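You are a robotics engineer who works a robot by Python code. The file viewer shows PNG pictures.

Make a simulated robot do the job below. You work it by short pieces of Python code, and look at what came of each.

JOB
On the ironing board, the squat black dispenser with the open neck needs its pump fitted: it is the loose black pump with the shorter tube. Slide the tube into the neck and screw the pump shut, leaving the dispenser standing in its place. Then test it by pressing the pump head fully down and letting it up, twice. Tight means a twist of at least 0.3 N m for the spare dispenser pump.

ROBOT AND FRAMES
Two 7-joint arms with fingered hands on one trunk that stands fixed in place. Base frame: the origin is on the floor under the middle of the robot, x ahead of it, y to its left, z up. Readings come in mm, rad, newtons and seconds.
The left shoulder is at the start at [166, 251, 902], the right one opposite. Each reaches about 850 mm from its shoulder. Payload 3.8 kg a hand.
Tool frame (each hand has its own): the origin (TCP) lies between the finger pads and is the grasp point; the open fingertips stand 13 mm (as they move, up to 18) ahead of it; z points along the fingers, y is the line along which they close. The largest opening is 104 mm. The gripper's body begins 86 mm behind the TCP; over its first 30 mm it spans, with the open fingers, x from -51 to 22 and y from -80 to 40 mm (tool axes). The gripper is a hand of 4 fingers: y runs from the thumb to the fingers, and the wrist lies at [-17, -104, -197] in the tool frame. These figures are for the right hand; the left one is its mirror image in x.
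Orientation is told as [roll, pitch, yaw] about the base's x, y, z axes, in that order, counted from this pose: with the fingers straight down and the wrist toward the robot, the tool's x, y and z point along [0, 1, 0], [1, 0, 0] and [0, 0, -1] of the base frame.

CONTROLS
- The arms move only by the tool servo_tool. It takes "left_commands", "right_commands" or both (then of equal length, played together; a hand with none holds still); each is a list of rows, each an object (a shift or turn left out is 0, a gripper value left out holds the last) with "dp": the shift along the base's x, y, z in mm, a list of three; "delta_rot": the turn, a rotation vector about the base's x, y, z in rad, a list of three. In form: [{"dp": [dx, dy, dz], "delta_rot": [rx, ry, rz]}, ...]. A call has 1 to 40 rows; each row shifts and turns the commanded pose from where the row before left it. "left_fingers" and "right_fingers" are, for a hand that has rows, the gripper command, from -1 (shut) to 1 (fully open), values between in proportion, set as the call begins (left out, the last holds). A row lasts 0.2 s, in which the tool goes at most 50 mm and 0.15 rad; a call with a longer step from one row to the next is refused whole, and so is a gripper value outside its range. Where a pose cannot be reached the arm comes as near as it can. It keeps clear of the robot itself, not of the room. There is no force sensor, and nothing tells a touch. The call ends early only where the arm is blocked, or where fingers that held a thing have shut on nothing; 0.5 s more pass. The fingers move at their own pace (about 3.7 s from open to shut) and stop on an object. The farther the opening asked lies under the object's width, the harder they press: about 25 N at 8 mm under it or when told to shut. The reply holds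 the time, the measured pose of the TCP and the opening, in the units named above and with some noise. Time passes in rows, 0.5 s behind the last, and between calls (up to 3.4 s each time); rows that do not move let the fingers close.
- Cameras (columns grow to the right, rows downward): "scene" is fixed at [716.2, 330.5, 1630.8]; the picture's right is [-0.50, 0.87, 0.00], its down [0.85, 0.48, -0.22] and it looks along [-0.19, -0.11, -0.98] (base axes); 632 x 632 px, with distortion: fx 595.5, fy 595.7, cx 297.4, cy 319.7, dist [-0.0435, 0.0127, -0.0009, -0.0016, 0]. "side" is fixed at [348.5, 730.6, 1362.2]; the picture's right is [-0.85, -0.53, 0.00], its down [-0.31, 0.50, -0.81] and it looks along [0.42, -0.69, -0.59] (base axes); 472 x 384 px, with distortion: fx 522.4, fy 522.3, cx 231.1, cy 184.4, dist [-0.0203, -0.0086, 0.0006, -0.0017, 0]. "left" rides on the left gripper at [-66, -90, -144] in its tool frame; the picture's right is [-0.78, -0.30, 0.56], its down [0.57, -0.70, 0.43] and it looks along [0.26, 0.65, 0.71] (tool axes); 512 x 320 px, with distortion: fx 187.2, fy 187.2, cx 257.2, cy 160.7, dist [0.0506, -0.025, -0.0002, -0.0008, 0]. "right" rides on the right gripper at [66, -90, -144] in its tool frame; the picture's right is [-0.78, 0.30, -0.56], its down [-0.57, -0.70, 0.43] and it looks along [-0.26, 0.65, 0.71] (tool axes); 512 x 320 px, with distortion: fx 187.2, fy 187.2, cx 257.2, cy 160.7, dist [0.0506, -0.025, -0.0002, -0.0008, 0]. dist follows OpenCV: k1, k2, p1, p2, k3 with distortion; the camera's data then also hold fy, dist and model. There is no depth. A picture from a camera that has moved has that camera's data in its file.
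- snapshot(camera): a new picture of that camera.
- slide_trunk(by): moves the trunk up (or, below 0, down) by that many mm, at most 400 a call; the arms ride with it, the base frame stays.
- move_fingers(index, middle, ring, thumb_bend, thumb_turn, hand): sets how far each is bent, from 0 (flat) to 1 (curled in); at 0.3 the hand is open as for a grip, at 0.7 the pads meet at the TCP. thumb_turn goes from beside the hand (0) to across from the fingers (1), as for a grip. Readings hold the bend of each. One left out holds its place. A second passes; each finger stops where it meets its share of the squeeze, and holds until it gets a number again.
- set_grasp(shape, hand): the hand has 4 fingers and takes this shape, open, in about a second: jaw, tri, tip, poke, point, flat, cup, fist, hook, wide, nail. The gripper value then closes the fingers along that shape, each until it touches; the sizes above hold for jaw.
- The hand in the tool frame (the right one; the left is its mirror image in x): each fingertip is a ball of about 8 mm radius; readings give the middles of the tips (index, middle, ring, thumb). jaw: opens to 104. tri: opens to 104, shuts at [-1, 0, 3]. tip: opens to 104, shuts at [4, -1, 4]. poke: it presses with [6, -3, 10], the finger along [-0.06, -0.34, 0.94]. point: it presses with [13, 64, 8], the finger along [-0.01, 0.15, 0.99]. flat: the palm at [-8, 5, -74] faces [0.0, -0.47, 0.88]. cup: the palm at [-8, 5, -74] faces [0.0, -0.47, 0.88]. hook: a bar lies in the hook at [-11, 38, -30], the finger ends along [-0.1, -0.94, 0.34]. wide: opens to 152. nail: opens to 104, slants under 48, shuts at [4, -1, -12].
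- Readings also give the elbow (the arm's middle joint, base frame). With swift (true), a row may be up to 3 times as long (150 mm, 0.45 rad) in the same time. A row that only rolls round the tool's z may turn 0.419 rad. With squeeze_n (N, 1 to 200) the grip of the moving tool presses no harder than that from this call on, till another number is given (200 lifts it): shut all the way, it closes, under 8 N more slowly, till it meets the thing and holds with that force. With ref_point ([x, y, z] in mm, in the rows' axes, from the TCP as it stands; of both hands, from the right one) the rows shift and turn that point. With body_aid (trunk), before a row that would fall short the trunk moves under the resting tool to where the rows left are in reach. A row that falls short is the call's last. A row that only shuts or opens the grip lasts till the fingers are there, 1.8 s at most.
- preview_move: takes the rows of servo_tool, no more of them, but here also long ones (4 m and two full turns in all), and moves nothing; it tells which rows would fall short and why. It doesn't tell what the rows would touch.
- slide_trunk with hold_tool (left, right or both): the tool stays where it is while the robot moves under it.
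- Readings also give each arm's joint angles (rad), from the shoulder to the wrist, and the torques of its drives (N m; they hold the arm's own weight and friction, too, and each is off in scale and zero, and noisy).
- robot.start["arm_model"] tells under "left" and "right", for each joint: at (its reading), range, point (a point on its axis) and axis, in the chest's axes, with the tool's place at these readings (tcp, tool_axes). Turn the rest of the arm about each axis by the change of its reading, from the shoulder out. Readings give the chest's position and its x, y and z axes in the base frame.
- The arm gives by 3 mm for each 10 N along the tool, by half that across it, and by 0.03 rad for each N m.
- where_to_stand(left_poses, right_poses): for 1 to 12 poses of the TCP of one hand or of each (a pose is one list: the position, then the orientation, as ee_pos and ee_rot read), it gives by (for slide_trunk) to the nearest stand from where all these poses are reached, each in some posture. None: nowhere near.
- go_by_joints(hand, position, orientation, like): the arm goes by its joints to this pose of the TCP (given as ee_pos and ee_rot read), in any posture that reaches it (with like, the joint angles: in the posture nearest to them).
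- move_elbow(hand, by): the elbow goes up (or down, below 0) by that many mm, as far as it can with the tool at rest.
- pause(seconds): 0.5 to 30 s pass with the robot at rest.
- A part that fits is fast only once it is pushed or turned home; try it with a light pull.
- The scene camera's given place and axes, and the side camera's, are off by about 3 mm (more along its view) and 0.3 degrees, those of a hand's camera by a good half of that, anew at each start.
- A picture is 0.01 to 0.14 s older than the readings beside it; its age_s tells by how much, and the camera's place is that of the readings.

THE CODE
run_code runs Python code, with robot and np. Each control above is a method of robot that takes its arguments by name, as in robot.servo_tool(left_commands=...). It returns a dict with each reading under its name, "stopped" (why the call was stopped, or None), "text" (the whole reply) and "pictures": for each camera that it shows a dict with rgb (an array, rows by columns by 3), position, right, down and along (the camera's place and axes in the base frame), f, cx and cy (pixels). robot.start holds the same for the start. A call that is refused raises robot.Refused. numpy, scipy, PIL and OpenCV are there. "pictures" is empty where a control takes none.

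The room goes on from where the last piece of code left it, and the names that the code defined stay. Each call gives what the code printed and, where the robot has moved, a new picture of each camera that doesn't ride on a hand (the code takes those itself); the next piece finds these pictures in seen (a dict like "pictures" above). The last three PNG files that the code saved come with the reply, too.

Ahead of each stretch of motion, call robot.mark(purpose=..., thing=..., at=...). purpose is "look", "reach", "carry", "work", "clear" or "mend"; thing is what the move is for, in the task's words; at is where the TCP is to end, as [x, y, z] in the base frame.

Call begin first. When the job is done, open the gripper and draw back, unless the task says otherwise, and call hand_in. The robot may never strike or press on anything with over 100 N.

Request:
begin()

```text
The code runs in /workdir/runs/start0.
clock: 0.0
left_ee_pos: [411.0, 342.0, 1033.7]
left_ee_rot: [0.001, 0.0, 0.0]
left_width: 103.8
left_shape: jaw
left_bend: [0.3, 0.3, 0.3, 0.3, 0.98]
left_fingertips: [[-11.4, 59.2, 3.4], [11.0, 60.4, 4.1], [35.7, 60.1, -0.5], [-0.5, -59.8, 0.7]]
left_joint angles: [2.899, 1.248, -1.269, 2.051, 1.936, -2.018, 0.899]
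left_joint torques: [5.76, -7.01, 3.63, -4.2, -0.54, 0.37, -0.05]
left_elbow: [237.7, 545.1, 1011.1]
right_ee_pos: [597.0, 15.7, 974.5]
right_ee_rot: [-0.002, 0.003, 0.0]
right_width: 103.7
right_shape: jaw
right_bend: [0.3, 0.3, 0.3, 0.3, 0.98]
right_fingertips: [[12.6, 58.8, 3.3], [-11.7, 60.4, 3.6], [-35.0, 58.8, -0.7], [0.3, -60.4, 0.5]]
right_joint angles: [2.278, 0.089, -1.044, 1.532, 1.166, -2.018, 1.255]
right_joint torques: [14.41, 1.8, 6.03, -1.66, -0.7, 0.14, 0.07]
right_elbow: [471.6, -254.3, 1015.5]
trunk travel left (down, up): [-60.0, 696.0]
chest position: [151.4, 2.1, 909.9]
chest axes: [[0.9176, -0.0007, -0.3975], [0.0002, 1.0, -0.0013], [0.3975, 0.0011, 0.9176]]
at 0 s; pictures: scene, side
```

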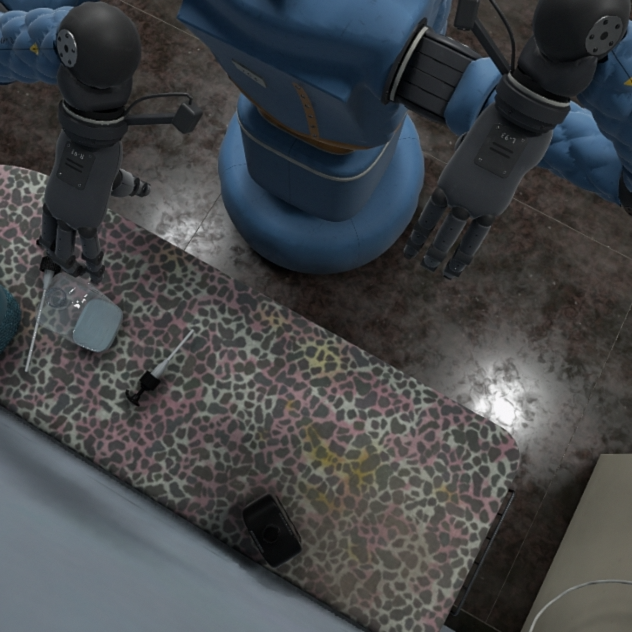

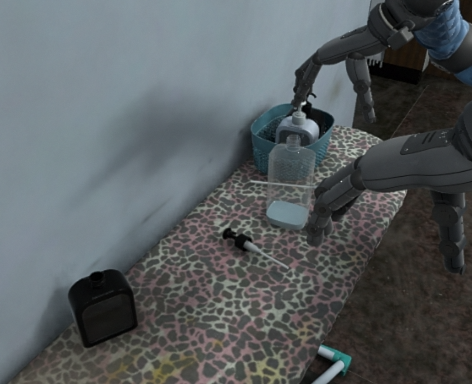

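```python
import numpy as np, cv2
from PIL import Image
print(robot.start.keys())
P={}
for c in ['scene','side','left','right']:
    r=robot.snapshot(camera=c)
    p=r['pictures'][c]; P[c]=p
    print(c,{k:v for k,v in p.items() if k!='rgb'})
def up(img,s,name,box=None):
    im=Image.fromarray(img)
    if box: im=im.crop(box)
    im=im.resize((int(im.width*s),int(im.height*s)),Image.LANCZOS); im.save(name)
up(P['left']['rgb'],2.5,'l.png');up(P['right']['rgb'],2.5,'r.png');up(P['side']['rgb'],3,'s.png')
print(robot.start['arm_model'])
```

```text
dict_keys(['stopped', 'text', 'clock', 'left_ee_pos', 'left_ee_rot', 'left_width', 'left_shape', 'left_bend', 'left_fingertips', 'left_joint angles', 'left_joint torques', 'left_elbow', 'right_ee_pos', 'right_ee_rot', 'right_width', 'right_shape', 'right_bend', 'right_fingertips', 'right_joint angles', 'right_joint torques', 'right_elbow', 'trunk travel left (down, up)', 'chest position', 'chest axes', 'pictures', 'arm_model'])
scene {'position': array([ 716.2,  330.5, 1630.8]), 'right': array([-0.4951,  0.8688,  0.    ]), 'down': array([ 0.8474,  0.4828, -0.221 ]), 'along': array([-0.192 , -0.1094, -0.9753]), 'f': 595.5, 'cx': 297.4, 'cy': 319.7, 'fy': 595.7, 'dist': array([-0.0435,  0.0127, -0.0009, -0.0016,  0.    ]), 'model': 'radial', 'age_s': 0.11}
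side {'position': array([ 348.5,  730.6, 1362.2]), 'right': array([-0.851 , -0.5251,  0.    ]), 'down': array([-0.3105,  0.5032, -0.8065]), 'along': array([ 0.4235, -0.6863, -0.5913]), 'f': 522.4, 'cx': 231.1, 'cy': 184.4, 'fy': 522.3, 'dist': array([-0.0203, -0.0086,  0.0006, -0.0017,  0.    ]), 'model': 'radial', 'age_s': 0.066}
left {'position': array([ 322.3,  276.7, 1175.9]), 'right': array([-0.2965, -0.7759, -0.5568]), 'down': array([-0.7007,  0.5729, -0.4253]), 'along': array([ 0.649 ,  0.264 , -0.7136]), 'f': 187.2, 'cx': 257.2, 'cy': 160.7, 'fy': 187.2, 'dist': array([ 0.0506, -0.025 , -0.0002, -0.0008,  0.    ]), 'model': 'radial', 'age_s': 0.034}
right {'position': array([ 506.2,   81.5, 1118.8]), 'right': array([ 0.296 , -0.7756,  0.5575]), 'down': array([-0.7024, -0.5722, -0.4233]), 'along': array([ 0.6473, -0.2664, -0.7142]), 'f': 187.2, 'cx': 257.2, 'cy': 160.7, 'fy': 187.2, 'dist': array([ 0.0506, -0.025 , -0.0002, -0.0008,  0.    ]), 'model': 'radial', 'age_s': 0.049}
{'left': {'at': [2.89899, 1.24843, -1.26938, 2.05059, 1.93487, -2.01725, 0.89867], 'range': [[-1.15192, 2.96706], [-0.40143, 2.56563], [-2.56563, 2.56563], [0.03491, 2.51327], [-2.86234, 2.86234], [-2.00713, 2.00713], [-3.00197, 3.00197]], 'point': [[15.0, 180.4, -0.1], [14.9, 249.5, 0.0], [22.1, 341.2, 29.9], [36.6, 546.2, 127.7], [27.9, 499.6, 215.4], [7.5, 356.5, 357.1], [55.4, 356.6, 330.1]], 'axis': [[0.0005, -1.0, -0.0012], [-0.9719, -0.0008, 0.2353], [-0.074, -0.9482, -0.309], [0.9944, -0.0936, 0.0489], [0.1009, 0.7071, -0.6999], [-0.3831, -0.6217, -0.6832], [-0.8717, -0.0013, 0.49]], 'slides': [False, False, False, False, False, False, False], 'tcp': [182.0, 340.0, 218.9], 'tool_axes': [[-0.0005, 1.0, 0.0018], [0.9159, -0.0003, 0.4013], [0.4013, 0.0018, -0.9159]]}, 'right': {'at': [2.27835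, 0.08971, -1.04423, 1.5317, 1.16605, -2.01847, 1.25524], 'range': [[-1.15192, 2.96706], [-0.40143, 2.56563], [-2.56563, 2.56563], [0.03491, 2.51327], [-2.86234, 2.86234], [-2.00713, 2.00713], [-3.00197, 3.00197]], 'point': [[15.2, -182.8, -0.5], [15.2, -251.8, -0.6], [88.1, -260.5, 62.4], [250.2, -255.4, 222.1], [249.8, -177.5, 284.4], [201.1, -4.2, 376.8], [249.0, -4.1, 349.9]], 'axis': [[0.0005, -1.0, -0.0012], [0.6539, 0.0013, -0.7566], [0.7536, -0.0899, 0.6512], [-0.5991, -0.5016, 0.6241], [-0.2408, 0.8563, 0.4569], [0.4659, -0.311, 0.8284], [0.8718, 0.0011, -0.4899]], 'slides': [False, False, False, False, False, False, False], 'tcp': [375.6, 12.9, 238.8], 'tool_axes': [[-0.0006, 1.0, 0.0012], [0.9159, 0.0001, 0.4014], [0.4014, 0.0013, -0.9159]]}}
at 0 s; pictures: l.png, r.png, s.png
```

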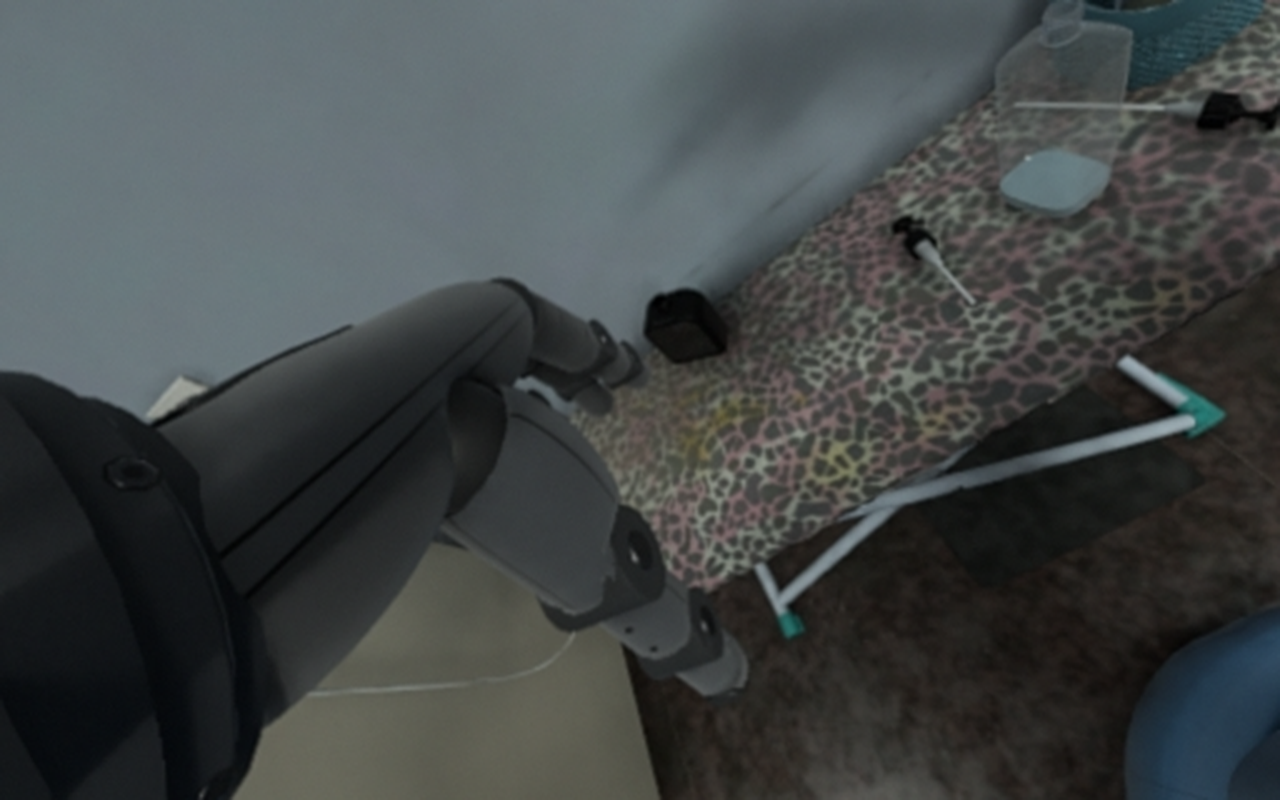

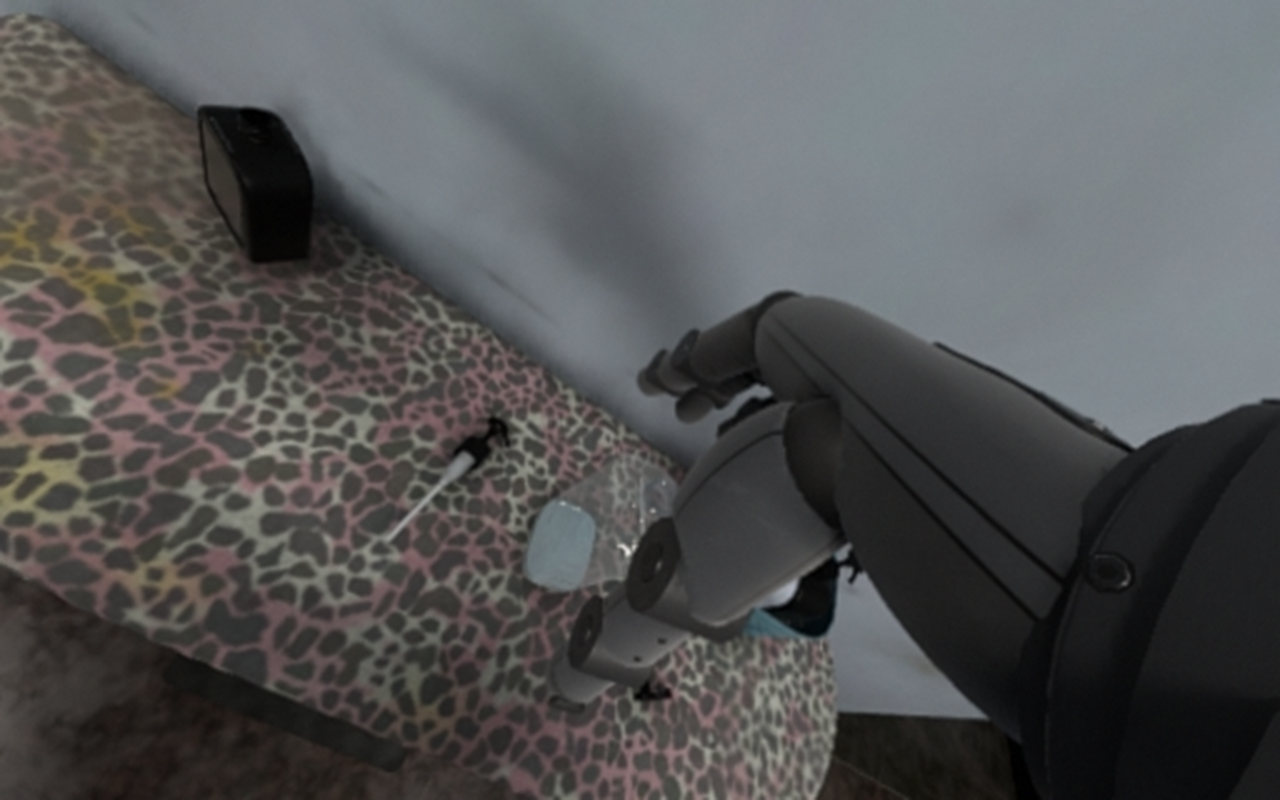

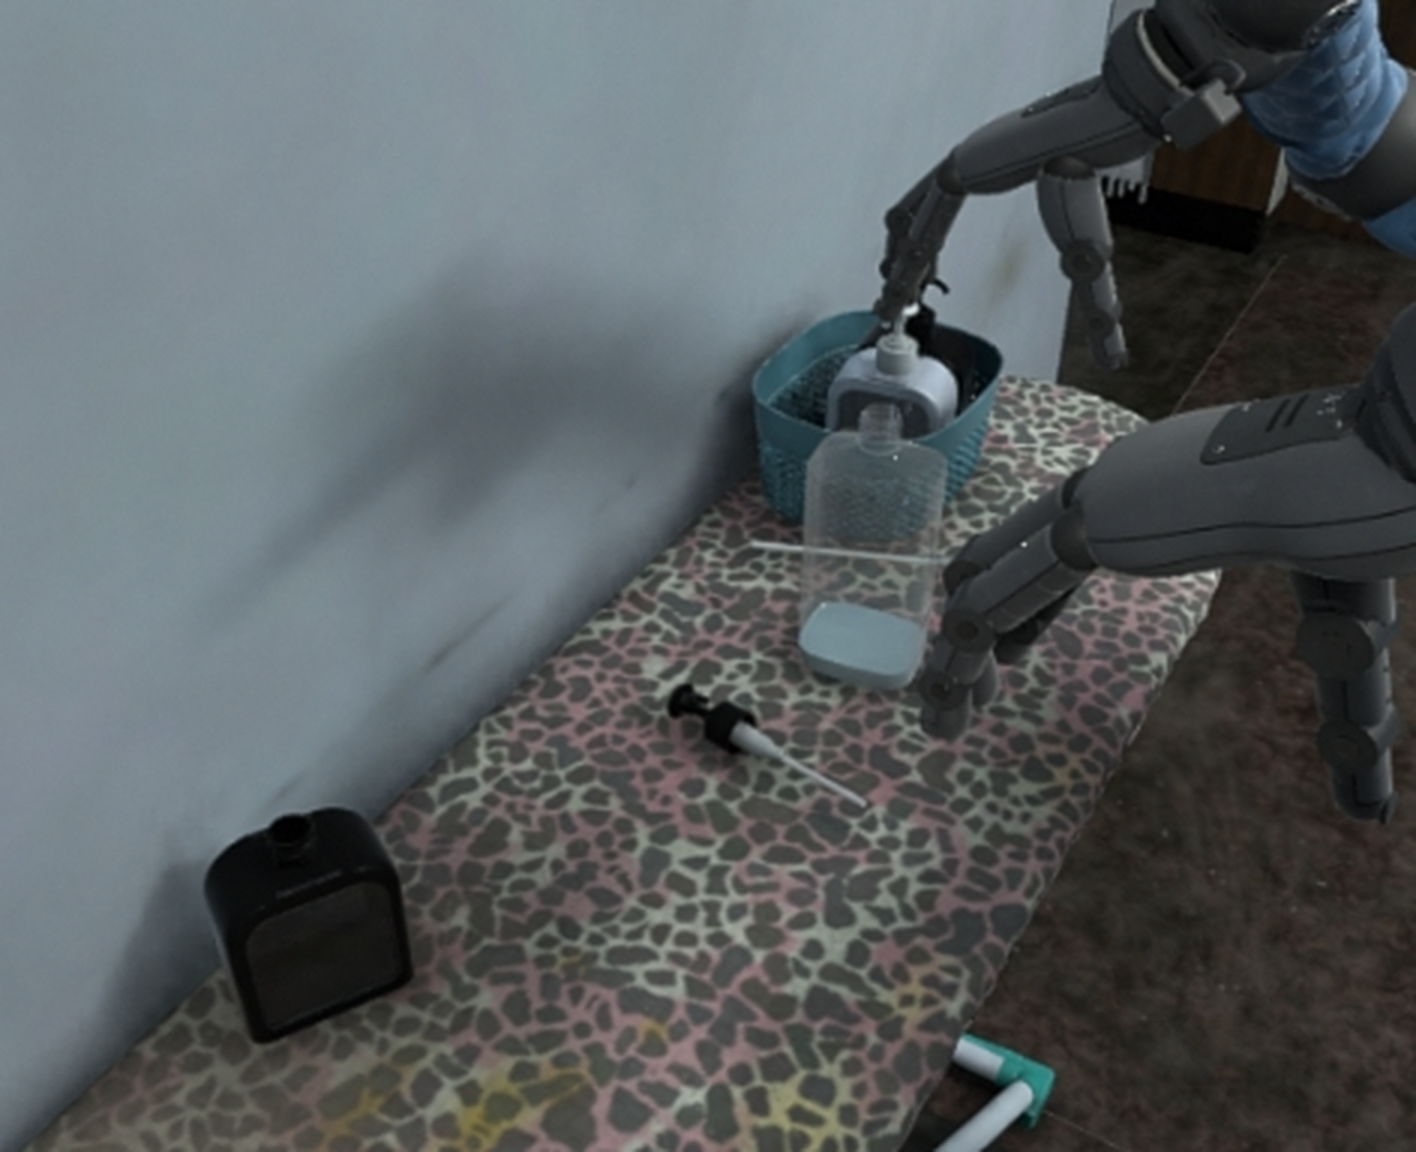

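```python
def avg(c,n=8):
    ims=[]
    for i in range(n):
        p=robot.snapshot(camera=c)['pictures'][c]; ims.append(p['rgb'].astype(float))
    p=dict(p); p['rgb']=np.clip(np.mean(ims,0),0,255).astype(np.uint8); p['f32']=np.mean(ims,0); return p
for c in ['scene','side','left','right']: P[c]=avg(c,12)
def crop(p,box,s,gamma=1.0,grid=10):
    a=p['f32'] if 'f32' in p else p['rgb'].astype(float)
    a=(np.clip(a/255,0,1)**gamma*255).astype(np.uint8)
    x0,y0,x1,y1=box
    im=cv2.resize(a[y0:y1,x0:x1],None,fx=s,fy=s,interpolation=cv2.INTER_CUBIC)
    if grid:
        for x in range((x0//grid+1)*grid,x1,grid):
            X=int((x-x0+.5)*s); cv2.line(im,(X,0),(X,8),(255,255,0),1); cv2.putText(im,str(x),(X-12,20),0,0.4,(255,255,0),1)
        for y in range((y0//grid+1)*grid,y1,grid):
            Y=int((y-y0+.5)*s); cv2.line(im,(0,Y),(8,Y),(255,255,0),1); cv2.putText(im,str(y),(10,Y+4),0,0.4,(255,255,0),1)
    return im
def sv(im,n): Image.fromarray(im).save(n)
sv(crop(P['scene'],(225,480,325,580),10,0.5),'a.png')
sv(crop(P['side'],(55,255,155,355),10,0.5),'b.png')
sv(crop(P['scene'],(110,315,210,415),10,0.6),'c.png')
```

```text
at 0 s; pictures: a.png, b.png, c.png
```

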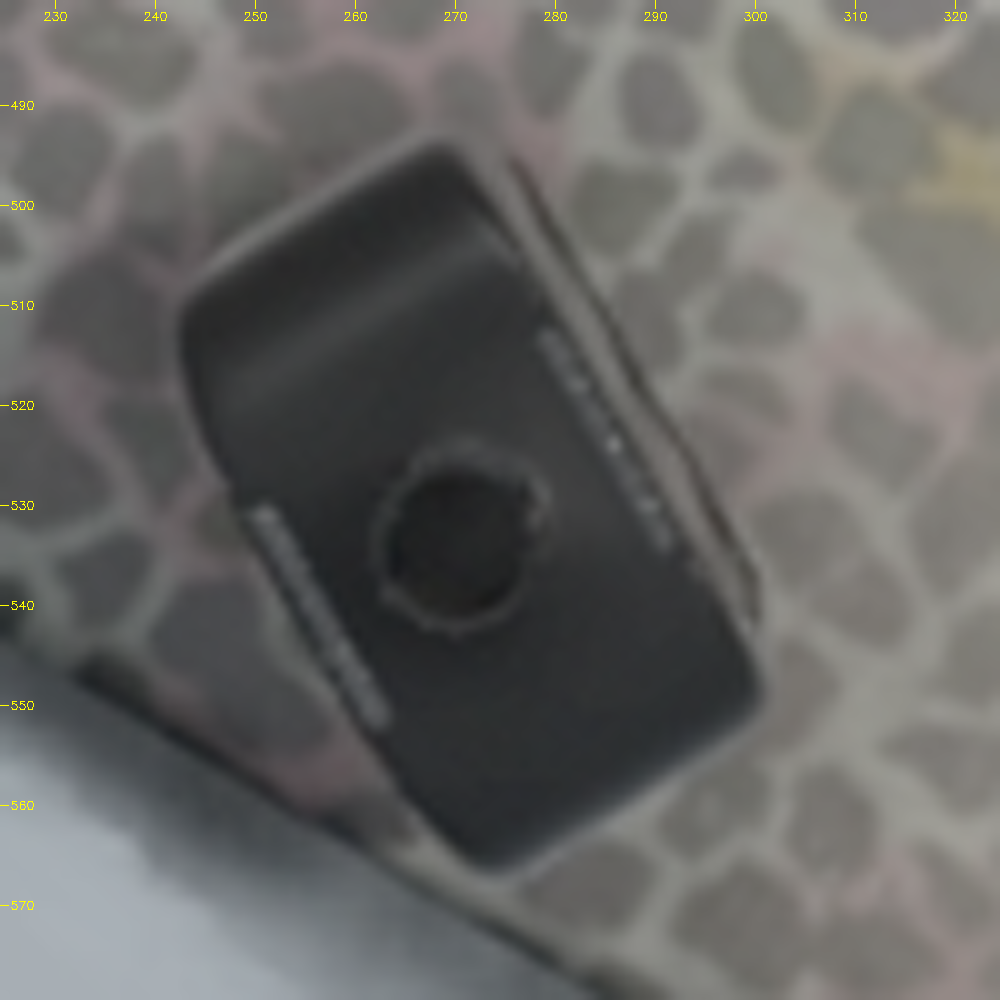

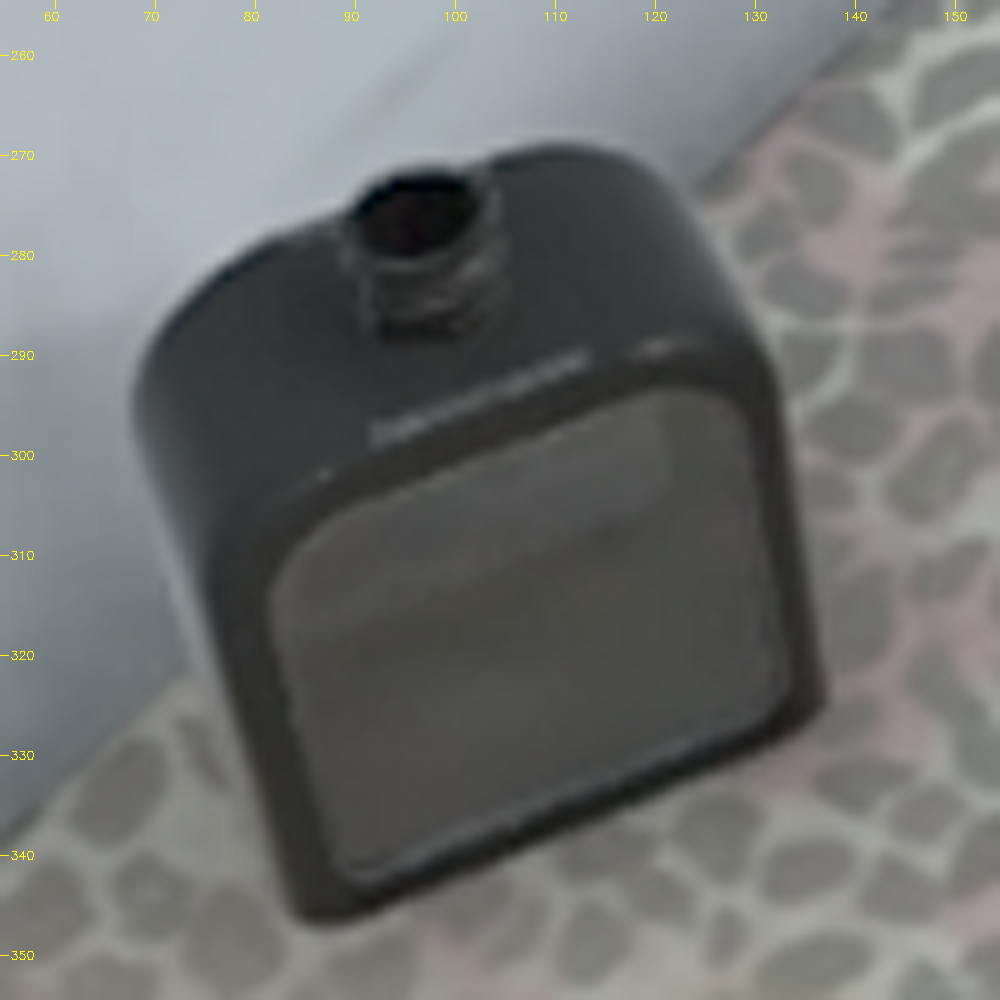

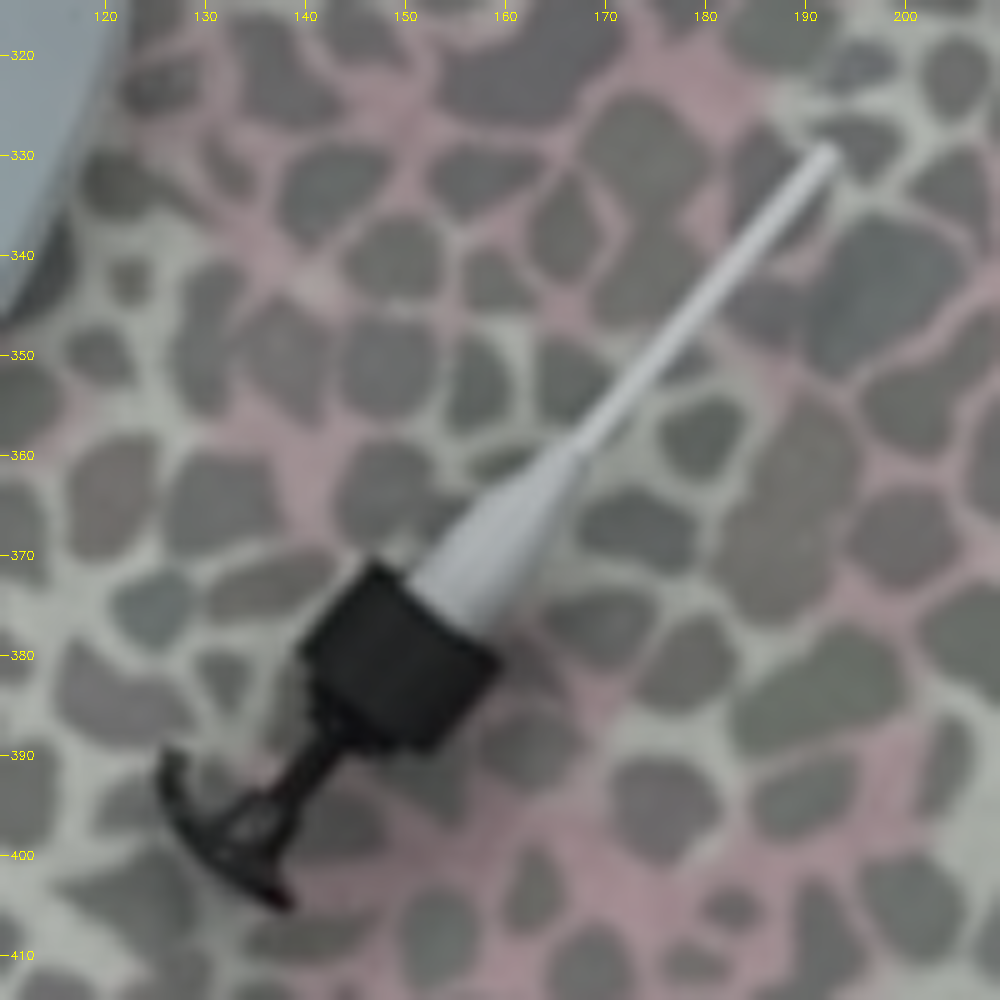

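```python
sv(crop(P['side'],(210,210,310,290),10,0.6),'a.png')
sv(crop(P['right'],(140,155,220,230),12,0.6),'b.png')
sv(crop(P['right'],(65,30,140,115),12,0.45),'c.png')
```

```text
at 0 s; pictures: a.png, b.png, c.png
```

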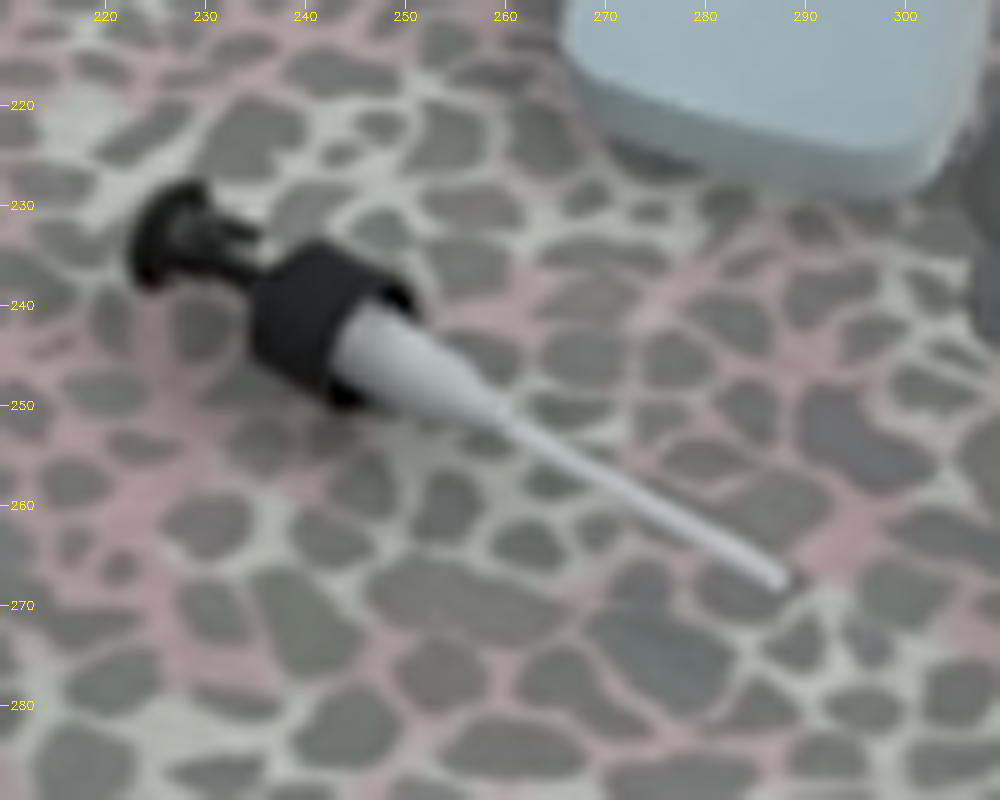

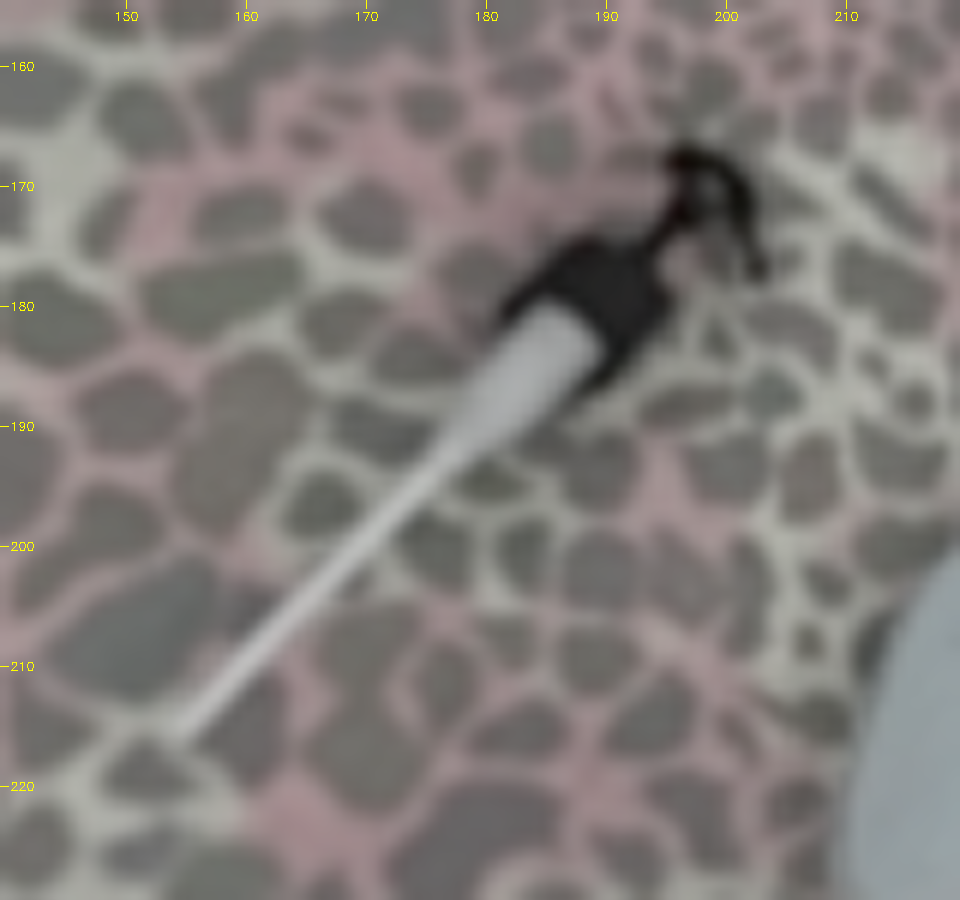

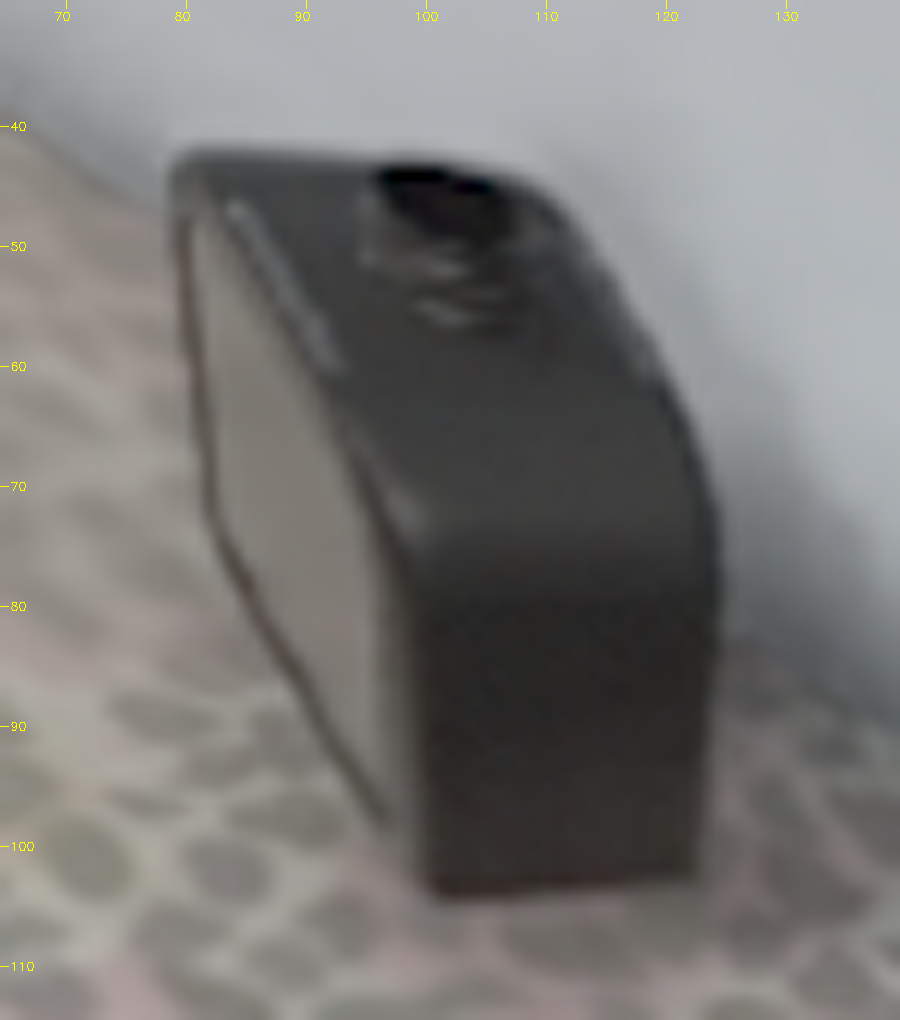

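```python
from scipy.spatial.transform import Rotation as Rot
from scipy.optimize import least_squares
np.set_printoptions(precision=3,suppress=True,linewidth=160)
def KR(p):
    K=np.array([[p['f'],0,p['cx']],[0,p.get('fy',p['f']),p['cy']],[0,0,1.]])
    R=np.array([p['right'],p['down'],p['along']],float)
    U,_,Vt=np.linalg.svd(R); return K,U@Vt
def ray(p,uv):
    K,R=KR(p)
    n=cv2.undistortPointsIter(np.array(uv,float).reshape(-1,1,2),K,np.array(p['dist'],float),None,None,(3,50,1e-9)).reshape(-1,2)
    d=np.c_[n,np.ones(len(n))]@R; d/=np.linalg.norm(d,axis=1)[:,None]
    return np.array(p['position'],float),d.squeeze()
def proj(p,X):
    K,R=KR(p); X=np.array(X,float).reshape(-1,3)
    c=(X-p['position'])@R.T
    x=c[:,0]/c[:,2];y=c[:,1]/c[:,2];k1,k2,p1,p2,k3=p['dist'];r2=x*x+y*y
    f=1+k1*r2+k2*r2**2+k3*r2**3
    xd=x*f+2*p1*x*y+p2*(r2+2*x*x);yd=y*f+p1*(r2+2*y*y)+2*p2*x*y
    return np.c_[K[0,0]*xd+K[0,2],K[1,1]*yd+K[1,2]].squeeze()
def tri(obs):
    A=np.zeros((3,3));b=np.zeros(3)
    for p,uv in obs:
        o,d=ray(p,uv);M=np.eye(3)-np.outer(d,d);A+=M;b+=M@o
    X=np.linalg.solve(A,b)
    return X,[np.round(proj(p,X)-uv,1) for p,uv in obs]
def onz(p,uv,z):
    o,d=ray(p,uv); d=d.reshape(-1,3); return (o+d*((z-o[2])/d[:,2])[:,None]).squeeze()
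S,D,Rr,L=P['scene'],P['side'],P['right'],P['left']
print('tip',tri([(S,(192.5,329.3)),(D,(288.3,267.7)),(Rr,(154.7,215.8))]))
print('cone end',tri([(S,(167,359.5)),(D,(260,251.5)),(Rr,(176,193))]))
print('collar mid',tri([(S,(149.5,380)),(D,(242.5,242)),(Rr,(188.5,180.5))]))
print('head top',tri([(S,(132,400.5)),(D,(225.5,232.5)),(Rr,(199.3,169.5))]))
print('spout',tri([(S,(126.6,389.5)),(D,(235,233)),(Rr,(202.8,177.8))]))
print('neck',tri([(S,(269.8,534.3)),(D,(96.2,276)),(Rr,(101.7,46.5))]))
```

```text
tip (array([624.623,  75.522, 651.027]), [array([ 0.1, -0.2]), array([0.4, 0.3]), array([ 0.5, -0.6])])
cone end (array([689.797,  67.009, 653.369]), [array([0.4, 0.2]), array([0.8, 0.4]), array([ 0.6, -0.6])])
collar mid (array([733.591,  59.966, 652.161]), [array([0.2, 0.5]), array([0.8, 0.3]), array([ 0.4, -0.4])])
head top (array([777.022,  53.465, 652.437]), [array([0.1, 0.9]), array([1.1, 0.2]), array([ 0.2, -0.3])])
spout (array([767.253,  32.371, 640.409]), [array([0.1, 1.1]), array([ 1.1, -0. ]), array([ 0. , -0.1])])
neck (array([828.851, 352.794, 763.575]), [array([ 1.3, -0. ]), array([0.4, 0.1]), array([1.2, 0.1])])
at 0 s; pictures: none, as the robot has not moved
```

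```python
def ortho(p,z,x0=450,x1=950,y0=-400,y1=700,res=1.0):
    xs=np.arange(x1,x0,-res);ys=np.arange(y1,y0,-res)
    X,Y=np.meshgrid(xs,ys,indexing='ij')
    pts=np.c_[X.ravel(),Y.ravel(),np.full(X.size,z)]
    uv=proj(p,pts).astype(np.float32)
    K,R=KR(p);c=(pts-p['position'])@R.T
    bad=(c[:,2]<1)|(np.hypot(c[:,0],c[:,1])/np.maximum(c[:,2],1e-3)>1.75)
    uv[bad]=-100
    return cv2.remap(p['rgb'],uv[:,0].reshape(X.shape),uv[:,1].reshape(X.shape),cv2.INTER_CUBIC)
z0=639
O={c:ortho(P[c],z0) for c in P}
sv(np.vstack([O['scene'],O['side']]),'a.png');sv(np.vstack([O['left'],O['right']]),'b.png')
def gray(a): 
    g=cv2.cvtColor(a,cv2.COLOR_RGB2GRAY).astype(np.float32); return cv2.GaussianBlur(g,(0,0),1.2)
def match(ga,gb,i,j,h=22,s=16):
    t=ga[i-h:i+h+1,j-h:j+h+1]; w=gb[i-h-s:i+h+s+1,j-h-s:j+h+s+1]
    if t.std()<10 or w.shape!=(2*(h+s)+1,)*2 or w.min()<1: return None
    r=cv2.matchTemplate(w,t,cv2.TM_CCOEFF_NORMED);a,b=np.unravel_index(r.argmax(),r.shape)
    if r[a,b]<0.88 or min(a,b)==0 or max(a,b)==2*s: return None
    da=.5*(r[a-1,b]-r[a+1,b])/(r[a-1,b]-2*r[a,b]+r[a+1,b]);db=.5*(r[a,b-1]-r[a,b+1])/(r[a,b-1]-2*r[a,b]+r[a,b+1])
    return a-s+da,b-s+db
G={c:gray(O[c]) for c in O}
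tracks=[]
for x in range(540,830,20):
  for y in range(-60,560,20):
    i=950-x;j=700-y; ob={'scene':proj(S,[x,y,z0])}
    for c in ['side','left','right']:
        m=match(G['scene'],G[c],i,j)
        if m: ob[c]=proj(P[c],[x-m[0],y-m[1],z0])
    if len(ob)>1: tracks.append(((x,y),ob))
print(len(tracks),{c:sum(c in t[1] for t in tracks) for c in P})
def adj(p,v):
    q=dict(p);R=Rot.from_rotvec(v[3:6]).as_matrix();q['position']=p['position']+v[:3]
    for k in ['right','down','along']: q[k]=R@p[k]
    return q
cams=['scene','side','left','right']
def res(v):
    Q={c:adj(P[c],v[6*i:6*i+6]) for i,c in enumerate(cams)};z=v[24];out=[]
    for c in cams[1:]:
        T=[t for t in tracks if c in t[1]]
        X=onz(Q['scene'],[t[1]['scene'] for t in T],z)
        out.append(((proj(Q[c],X)-np.array([t[1][c] for t in T]))/0.25).ravel())
    for i,c in enumerate(cams):
        k=1 if i<2 else .7
        out.append(v[6*i:6*i+3]/(2.5*k));out.append(v[6*i+3:6*i+6]/(0.004*k))
    return np.concatenate(out)
sol=least_squares(res,np.r_[np.zeros(24),z0],loss='soft_l1',x_scale=np.r_[np.tile([1,1,1,.002,.002,.002],4),1])
print(sol.x[:24].reshape(4,6)*[1,1,1,1000,1000,1000],sol.x[24],np.std(sol.fun[:-24])*.25)
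print(np.sqrt(np.diag(np.linalg.inv(sol.jac.T@sol.jac)))[-1])
```

```text
408 {'scene': 408, 'side': 238, 'left': 375, 'right': 283}
[[ 2.447 -0.484 -0.219  0.015  7.15   0.081]
 [-1.246 -3.3    2.401  1.058  1.203 -2.593]
 [-0.865  1.111 -1.452 -0.894  5.049  1.662]
 [ 0.483  0.275  0.384  0.961  2.015 -1.045]] 642.3879365564587 0.296975184044889
2.9431079913118894
at 0 s; pictures: a.png, b.png
```

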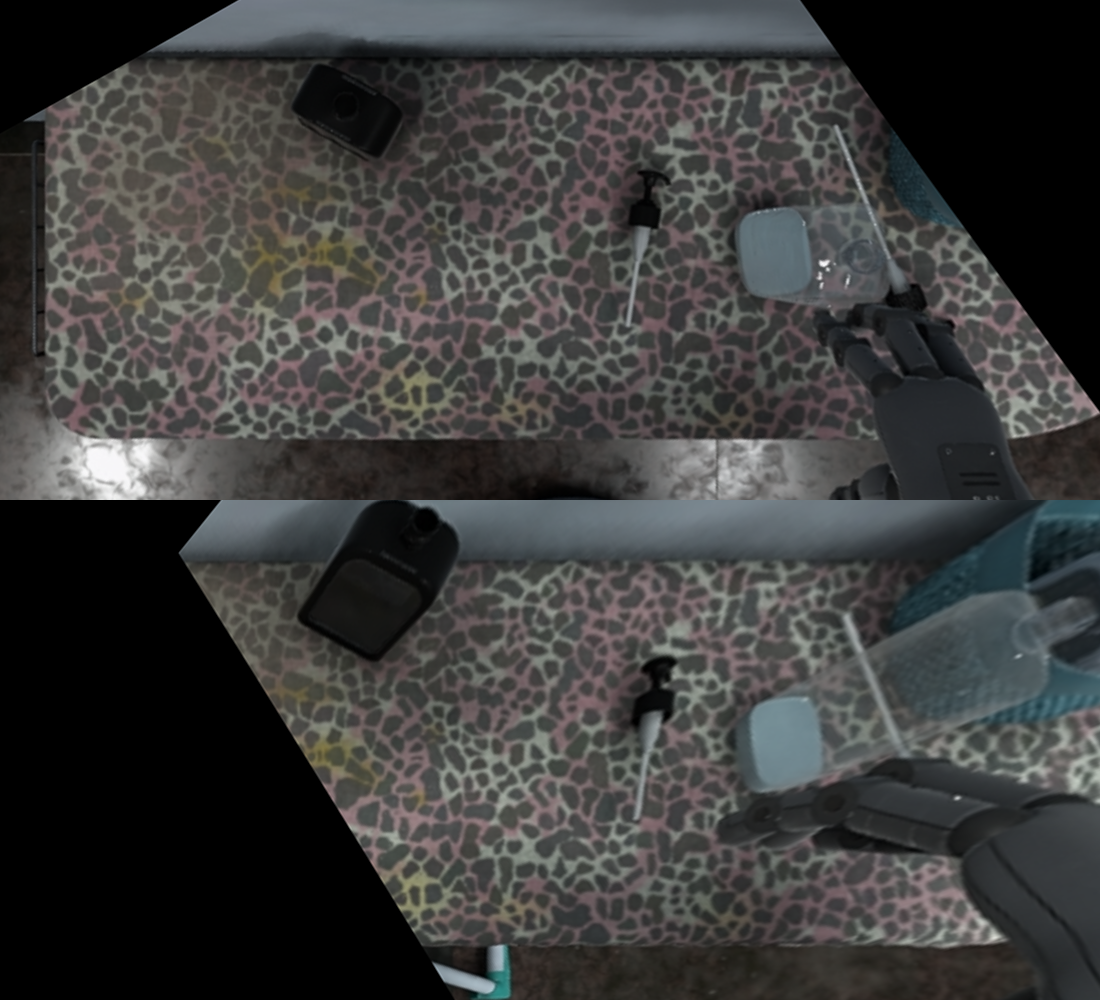

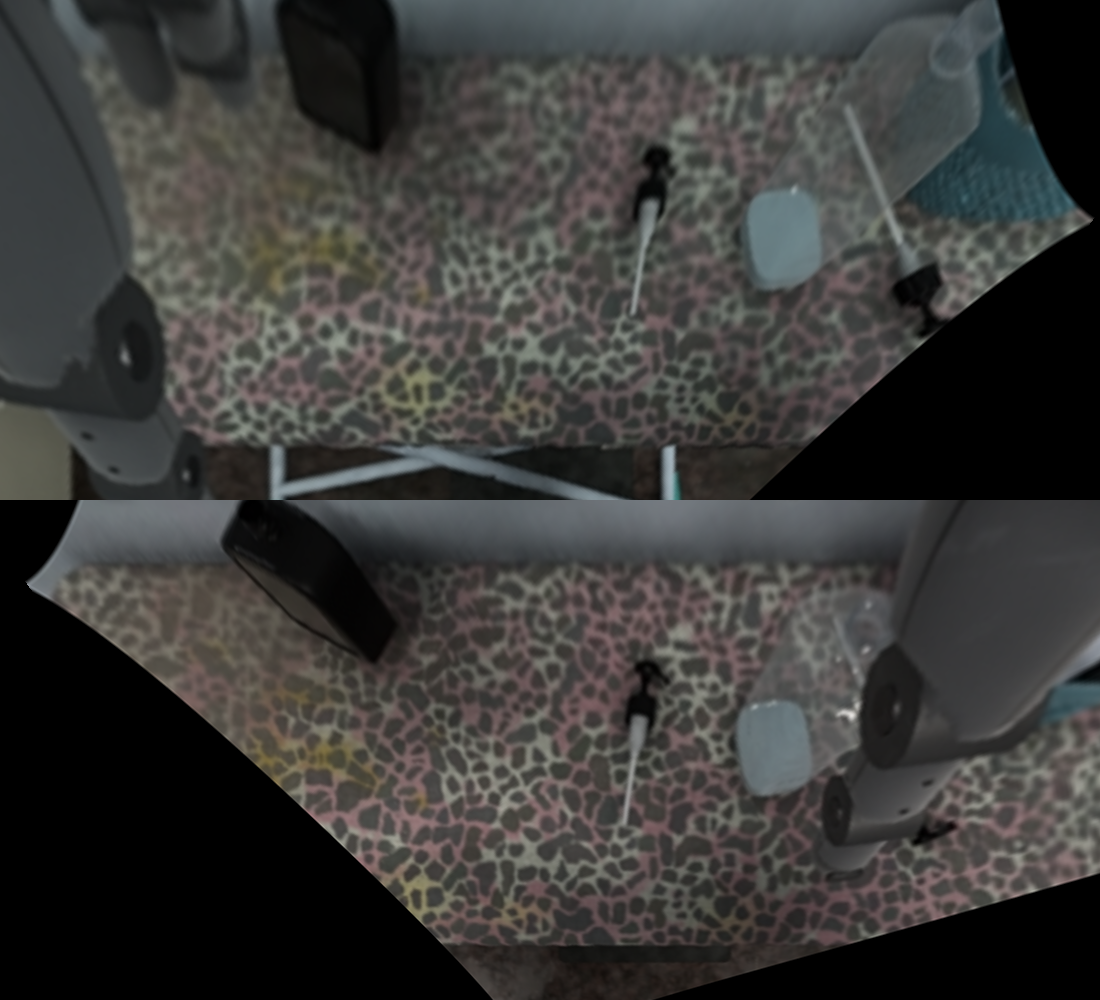

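```python
Q={c:adj(P[c],sol.x[6*i:6*i+6]) for i,c in enumerate(cams)}
S,D,Rr,L=Q['scene'],Q['side'],Q['right'],Q['left']
print('tip',tri([(S,(192.5,329.3)),(D,(288.3,267.7)),(Rr,(154.7,215.8))]))
print('cone end',tri([(S,(167,359.5)),(D,(260,251.5)),(Rr,(176,193))]))
print('collar mid',tri([(S,(149.5,380)),(D,(242.5,242)),(Rr,(188.5,180.5))]))
print('head top',tri([(S,(132,400.5)),(D,(225.5,232.5)),(Rr,(199.3,169.5))]))
print('spout',tri([(S,(126.6,389.5)),(D,(235,233)),(Rr,(202.8,177.8))]))
print('neck',tri([(S,(269.8,534.3)),(D,(96.2,276)),(Rr,(101.7,46.5))]))
print('collar corners',onz(S,[(147,370.3),(159.8,380.8),(152.3,390),(139.3,379.7)],655))
print('disp corners top',onz(S,[(269,493),(242,510),(273,567.5),(301.5,549.5)],725))
print('disp base side',onz(D,[(85,348),(137.5,326.5)],642),onz(Rr,[(100,104.5),(123,102.5)],642))
print('board far edge',onz(S,[(233,547),(282,578)],642))
print('clear neck',tri([(S,(57,297)),(D,(293.5,138.5))]))
R0=np.array([[0,1,0],[1,0,0],[0,0,-1.]]).T
def R_of(rpy): return Rot.from_euler('xyz',rpy).as_matrix()@R0
def rpy_of(R): return Rot.from_matrix(R@R0.T).as_euler('xyz')
def Rzy(z,y):
    z=np.array(z,float);z/=np.linalg.norm(z);y=np.array(y,float);y-=z*(y@z);y/=np.linalg.norm(y);return np.array([np.cross(y,z),y,z]).T
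def pose(p,R): return [float(v) for v in list(p)+list(rpy_of(R))]
u=np.array([.5,.866,0]);w=np.array([.866,-.5,0])
for d in [15,25,35,45,60]:
    R=Rzy(u*np.cos(.2)-np.array([0,0,np.sin(.2)]),w)
    print(d,robot.where_to_stand(right_poses=[pose(np.array([825,353,710])-u*d,R)])['text'])
```

```text
tip (array([620.84 ,  76.206, 656.857]), [array([-0. , -0.2]), array([-0.4, -0.1]), array([-0.1,  0.2])])
cone end (array([685.41 ,  67.796, 659.336]), [array([0.2, 0. ]), array([0.1, 0. ]), array([ 0.2, -0.1])])
collar mid (array([728.766,  60.835, 658.188]), [array([0.1, 0.2]), array([ 0.2, -0.1]), array([0., 0.])])
head top (array([771.767,  54.399, 658.462]), [array([-0. ,  0.6]), array([ 0.5, -0. ]), array([-0., -0.])])
spout (array([761.988,  33.563, 646.641]), [array([-0. ,  0.8]), array([ 0.4, -0.3]), array([-0.2,  0.2])])
neck (array([824.676, 350.88 , 767.344]), [array([ 0.4, -0.4]), array([-0.2,  0.2]), array([ 0.5, -0. ])])
collar corners [[717.072  47.276 655.   ]
 [721.218  75.044 655.   ]
 [740.127  72.511 655.   ]
 [736.515  44.716 655.   ]]
disp corners top [[781.138 321.494 725.   ]
 [821.436 299.405 725.   ]
 [867.798 378.733 725.   ]
 [826.211 402.059 725.   ]]
disp base side [[827.868 400.972 642.   ]
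 [782.682 321.898 642.   ]] [[784.223 326.104 642.   ]
 [825.078 302.251 642.   ]]
board far edge [[886.202 313.086 642.   ]
 [887.975 403.229 642.   ]]
clear neck (array([692.773, -61.023, 845.605]), [array([-0.1, -1.1]), array([-0.8,  0.2])])
15 by: None
25 by: None
35 by: None
45 by: None
60 by: None
at 0 s; pictures: scene, side
```

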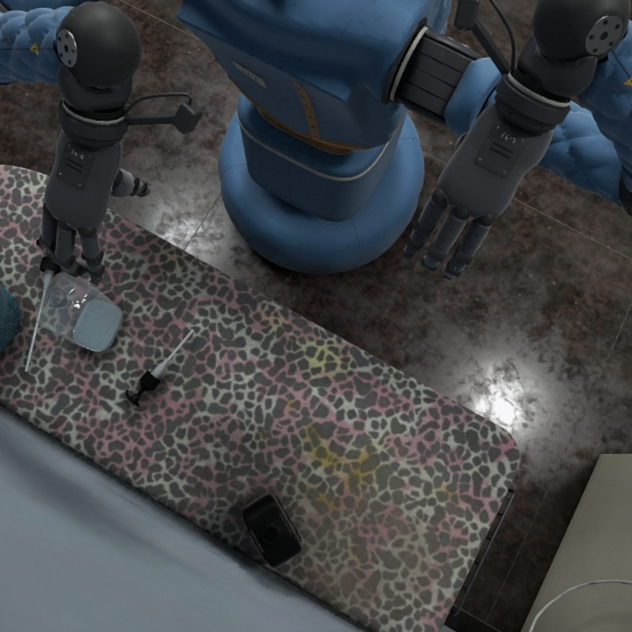

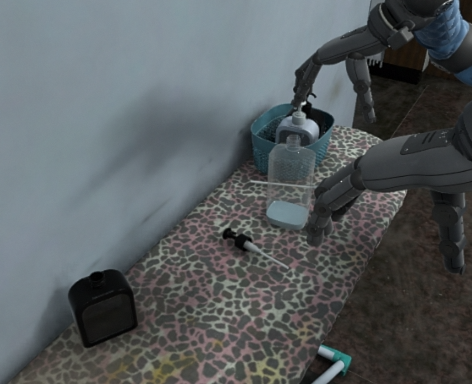

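```python
AM=robot.start['arm_model']
CH=(np.array(robot.start['chest position']),np.array(robot.start['chest axes']).T)
def rotm(a,t):
    K=np.array([[0,-a[2],a[1]],[a[2],0,-a[0]],[-a[1],a[0],0]]);return np.eye(3)+np.sin(t)*K+(1-np.cos(t))*K@K
MD={h:dict(at=np.array(AM[h]['at']),rg=np.array(AM[h]['range']),pt=np.array(AM[h]['point']),ax=np.array(AM[h]['axis'])/np.linalg.norm(AM[h]['axis'],axis=1)[:,None],tcp=np.array(AM[h]['tcp']),T=np.array(AM[h]['tool_axes']).T) for h in AM}
def fk(h,q,ch=None,full=False):
    ch=ch or CH;m=MD[h];R=ch[1].copy();t=ch[0].copy();pts=[];axs=[]
    for i in range(7):
        pts.append(R@m['pt'][i]+t);axs.append(R@m['ax'][i])
        Ri=rotm(m['ax'][i],q[i]-m['at'][i]);t=t+R@(m['pt'][i]-Ri@m['pt'][i]);R=R@Ri
    p=R@m['tcp']+t;T=R@m['T']
    return (p,T,np.array(pts),np.array(axs)) if full else (p,T)
def jac(h,q,ch=None):
    p,T,pts,axs=fk(h,q,ch,True);return p,T,np.vstack([np.cross(axs,p-pts).T,axs.T])
def ik(h,p,R,q0,ch=None,it=80,mg=0.03):
    q=np.array(q0,float);rg=MD[h]['rg'];lo=rg[:,0]+mg;hi=rg[:,1]-mg
    for k in range(it):
        pp,T,J=jac(h,q,ch);e=np.r_[(p-pp)/200,Rot.from_matrix(R@T.T).as_rotvec()];J[:3]/=200
        if np.linalg.norm(e)<1e-3: break
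        for _ in range(3):
            dq=J.T@np.linalg.solve(J@J.T+0.003*np.eye(6),e)
            b=((q<=lo+1e-6)&(dq<0))|((q>=hi-1e-6)&(dq>0))
            if not b.any(): break
            J[:,b]=0
        dq*=min(1,.3/max(np.abs(dq).max(),1e-9));q=np.clip(q+dq,lo,hi)
    return q,np.linalg.norm(e[:3])*200,np.linalg.norm(e[3:])
qL=np.array(robot.start['left_joint angles']);qR=np.array(robot.start['right_joint angles'])
print(fk('left',qL,full=True)[0],fk('right',qR,full=True)[0]);print(fk('right',qR,full=True)[2])
from scipy.optimize import minimize
tg=np.array([803,314,725.])
rng=np.random.default_rng(0)
for k in range(6):
    r=minimize(lambda q:np.linalg.norm(fk('right',q)[0]-tg),rng.uniform(*MD['right']['rg'].T),bounds=MD['right']['rg'])
    p,T=fk('right',r.x);print(round(r.fun,1),r.x,p,T[:,2],T[:,1])
dirn=tg-np.array([166,-251,902]);dirn/=np.linalg.norm(dirn)
for d in [-30,-20,-10,0,10,20,30,40,60]:
    print(d,robot.where_to_stand(right_poses=[pose(p+dirn*d,T)])['text'])
```

```text
[ 405.185  342.053 1037.883] [590.773  15.431 979.584]
[[ 165.112 -180.711  903.637]
 [ 165.059 -249.711  903.635]
 [ 257.008 -258.325  932.447]
 [ 469.256 -253.005 1014.476]
 [ 493.602 -175.007 1071.69 ]
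 [ 485.526   -1.57  1175.596]
 [ 518.786   -1.48  1131.872]]
35.4 [ 1.701 -0.401 -1.57   0.525  1.826  0.171 -1.034] [779.962 287.957 731.451] [ 0.759  0.396 -0.517] [0.068 0.741 0.668]
35.4 [ 1.701 -0.401 -1.571  0.526 -0.87   0.093  0.003] [779.969 287.964 731.448] [0.862 0.476 0.174] [-0.295  0.751 -0.591]
115.1 [ 1.716 -0.401  2.566  0.035  1.95   0.877 -2.222] [773.951 202.924 733.128] [-0.043  0.947  0.318] [ 0.48   0.299 -0.825]
538.3 [ 2.967  2.566  2.566  2.513  2.692 -0.072  2.653] [407.119 -48.939 688.036] [ 0.95   0.283 -0.132] [-0.174  0.83   0.529]
334.4 [ 1.433 -0.401  0.538  0.282 -2.862  0.346 -0.203] [891.693  29.129 574.038] [ 0.996  0.091 -0.016] [-0.074  0.688 -0.722]
801.6 [-1.152  2.566 -2.566  2.513 -0.888  2.007 -3.002] [ 308.595 -245.137 1017.435] [ 0.808  0.319 -0.496] [-0.174  0.932  0.317]
-30 by: 0.0
-20 by: 0.0
-10 by: 0.0
0 by: 0.0
10 by: 400.0
20 by: 400.0
30 by: 400.0
40 by: 400.0
60 by: 400.0
at 0 s; pictures: scene, side
```

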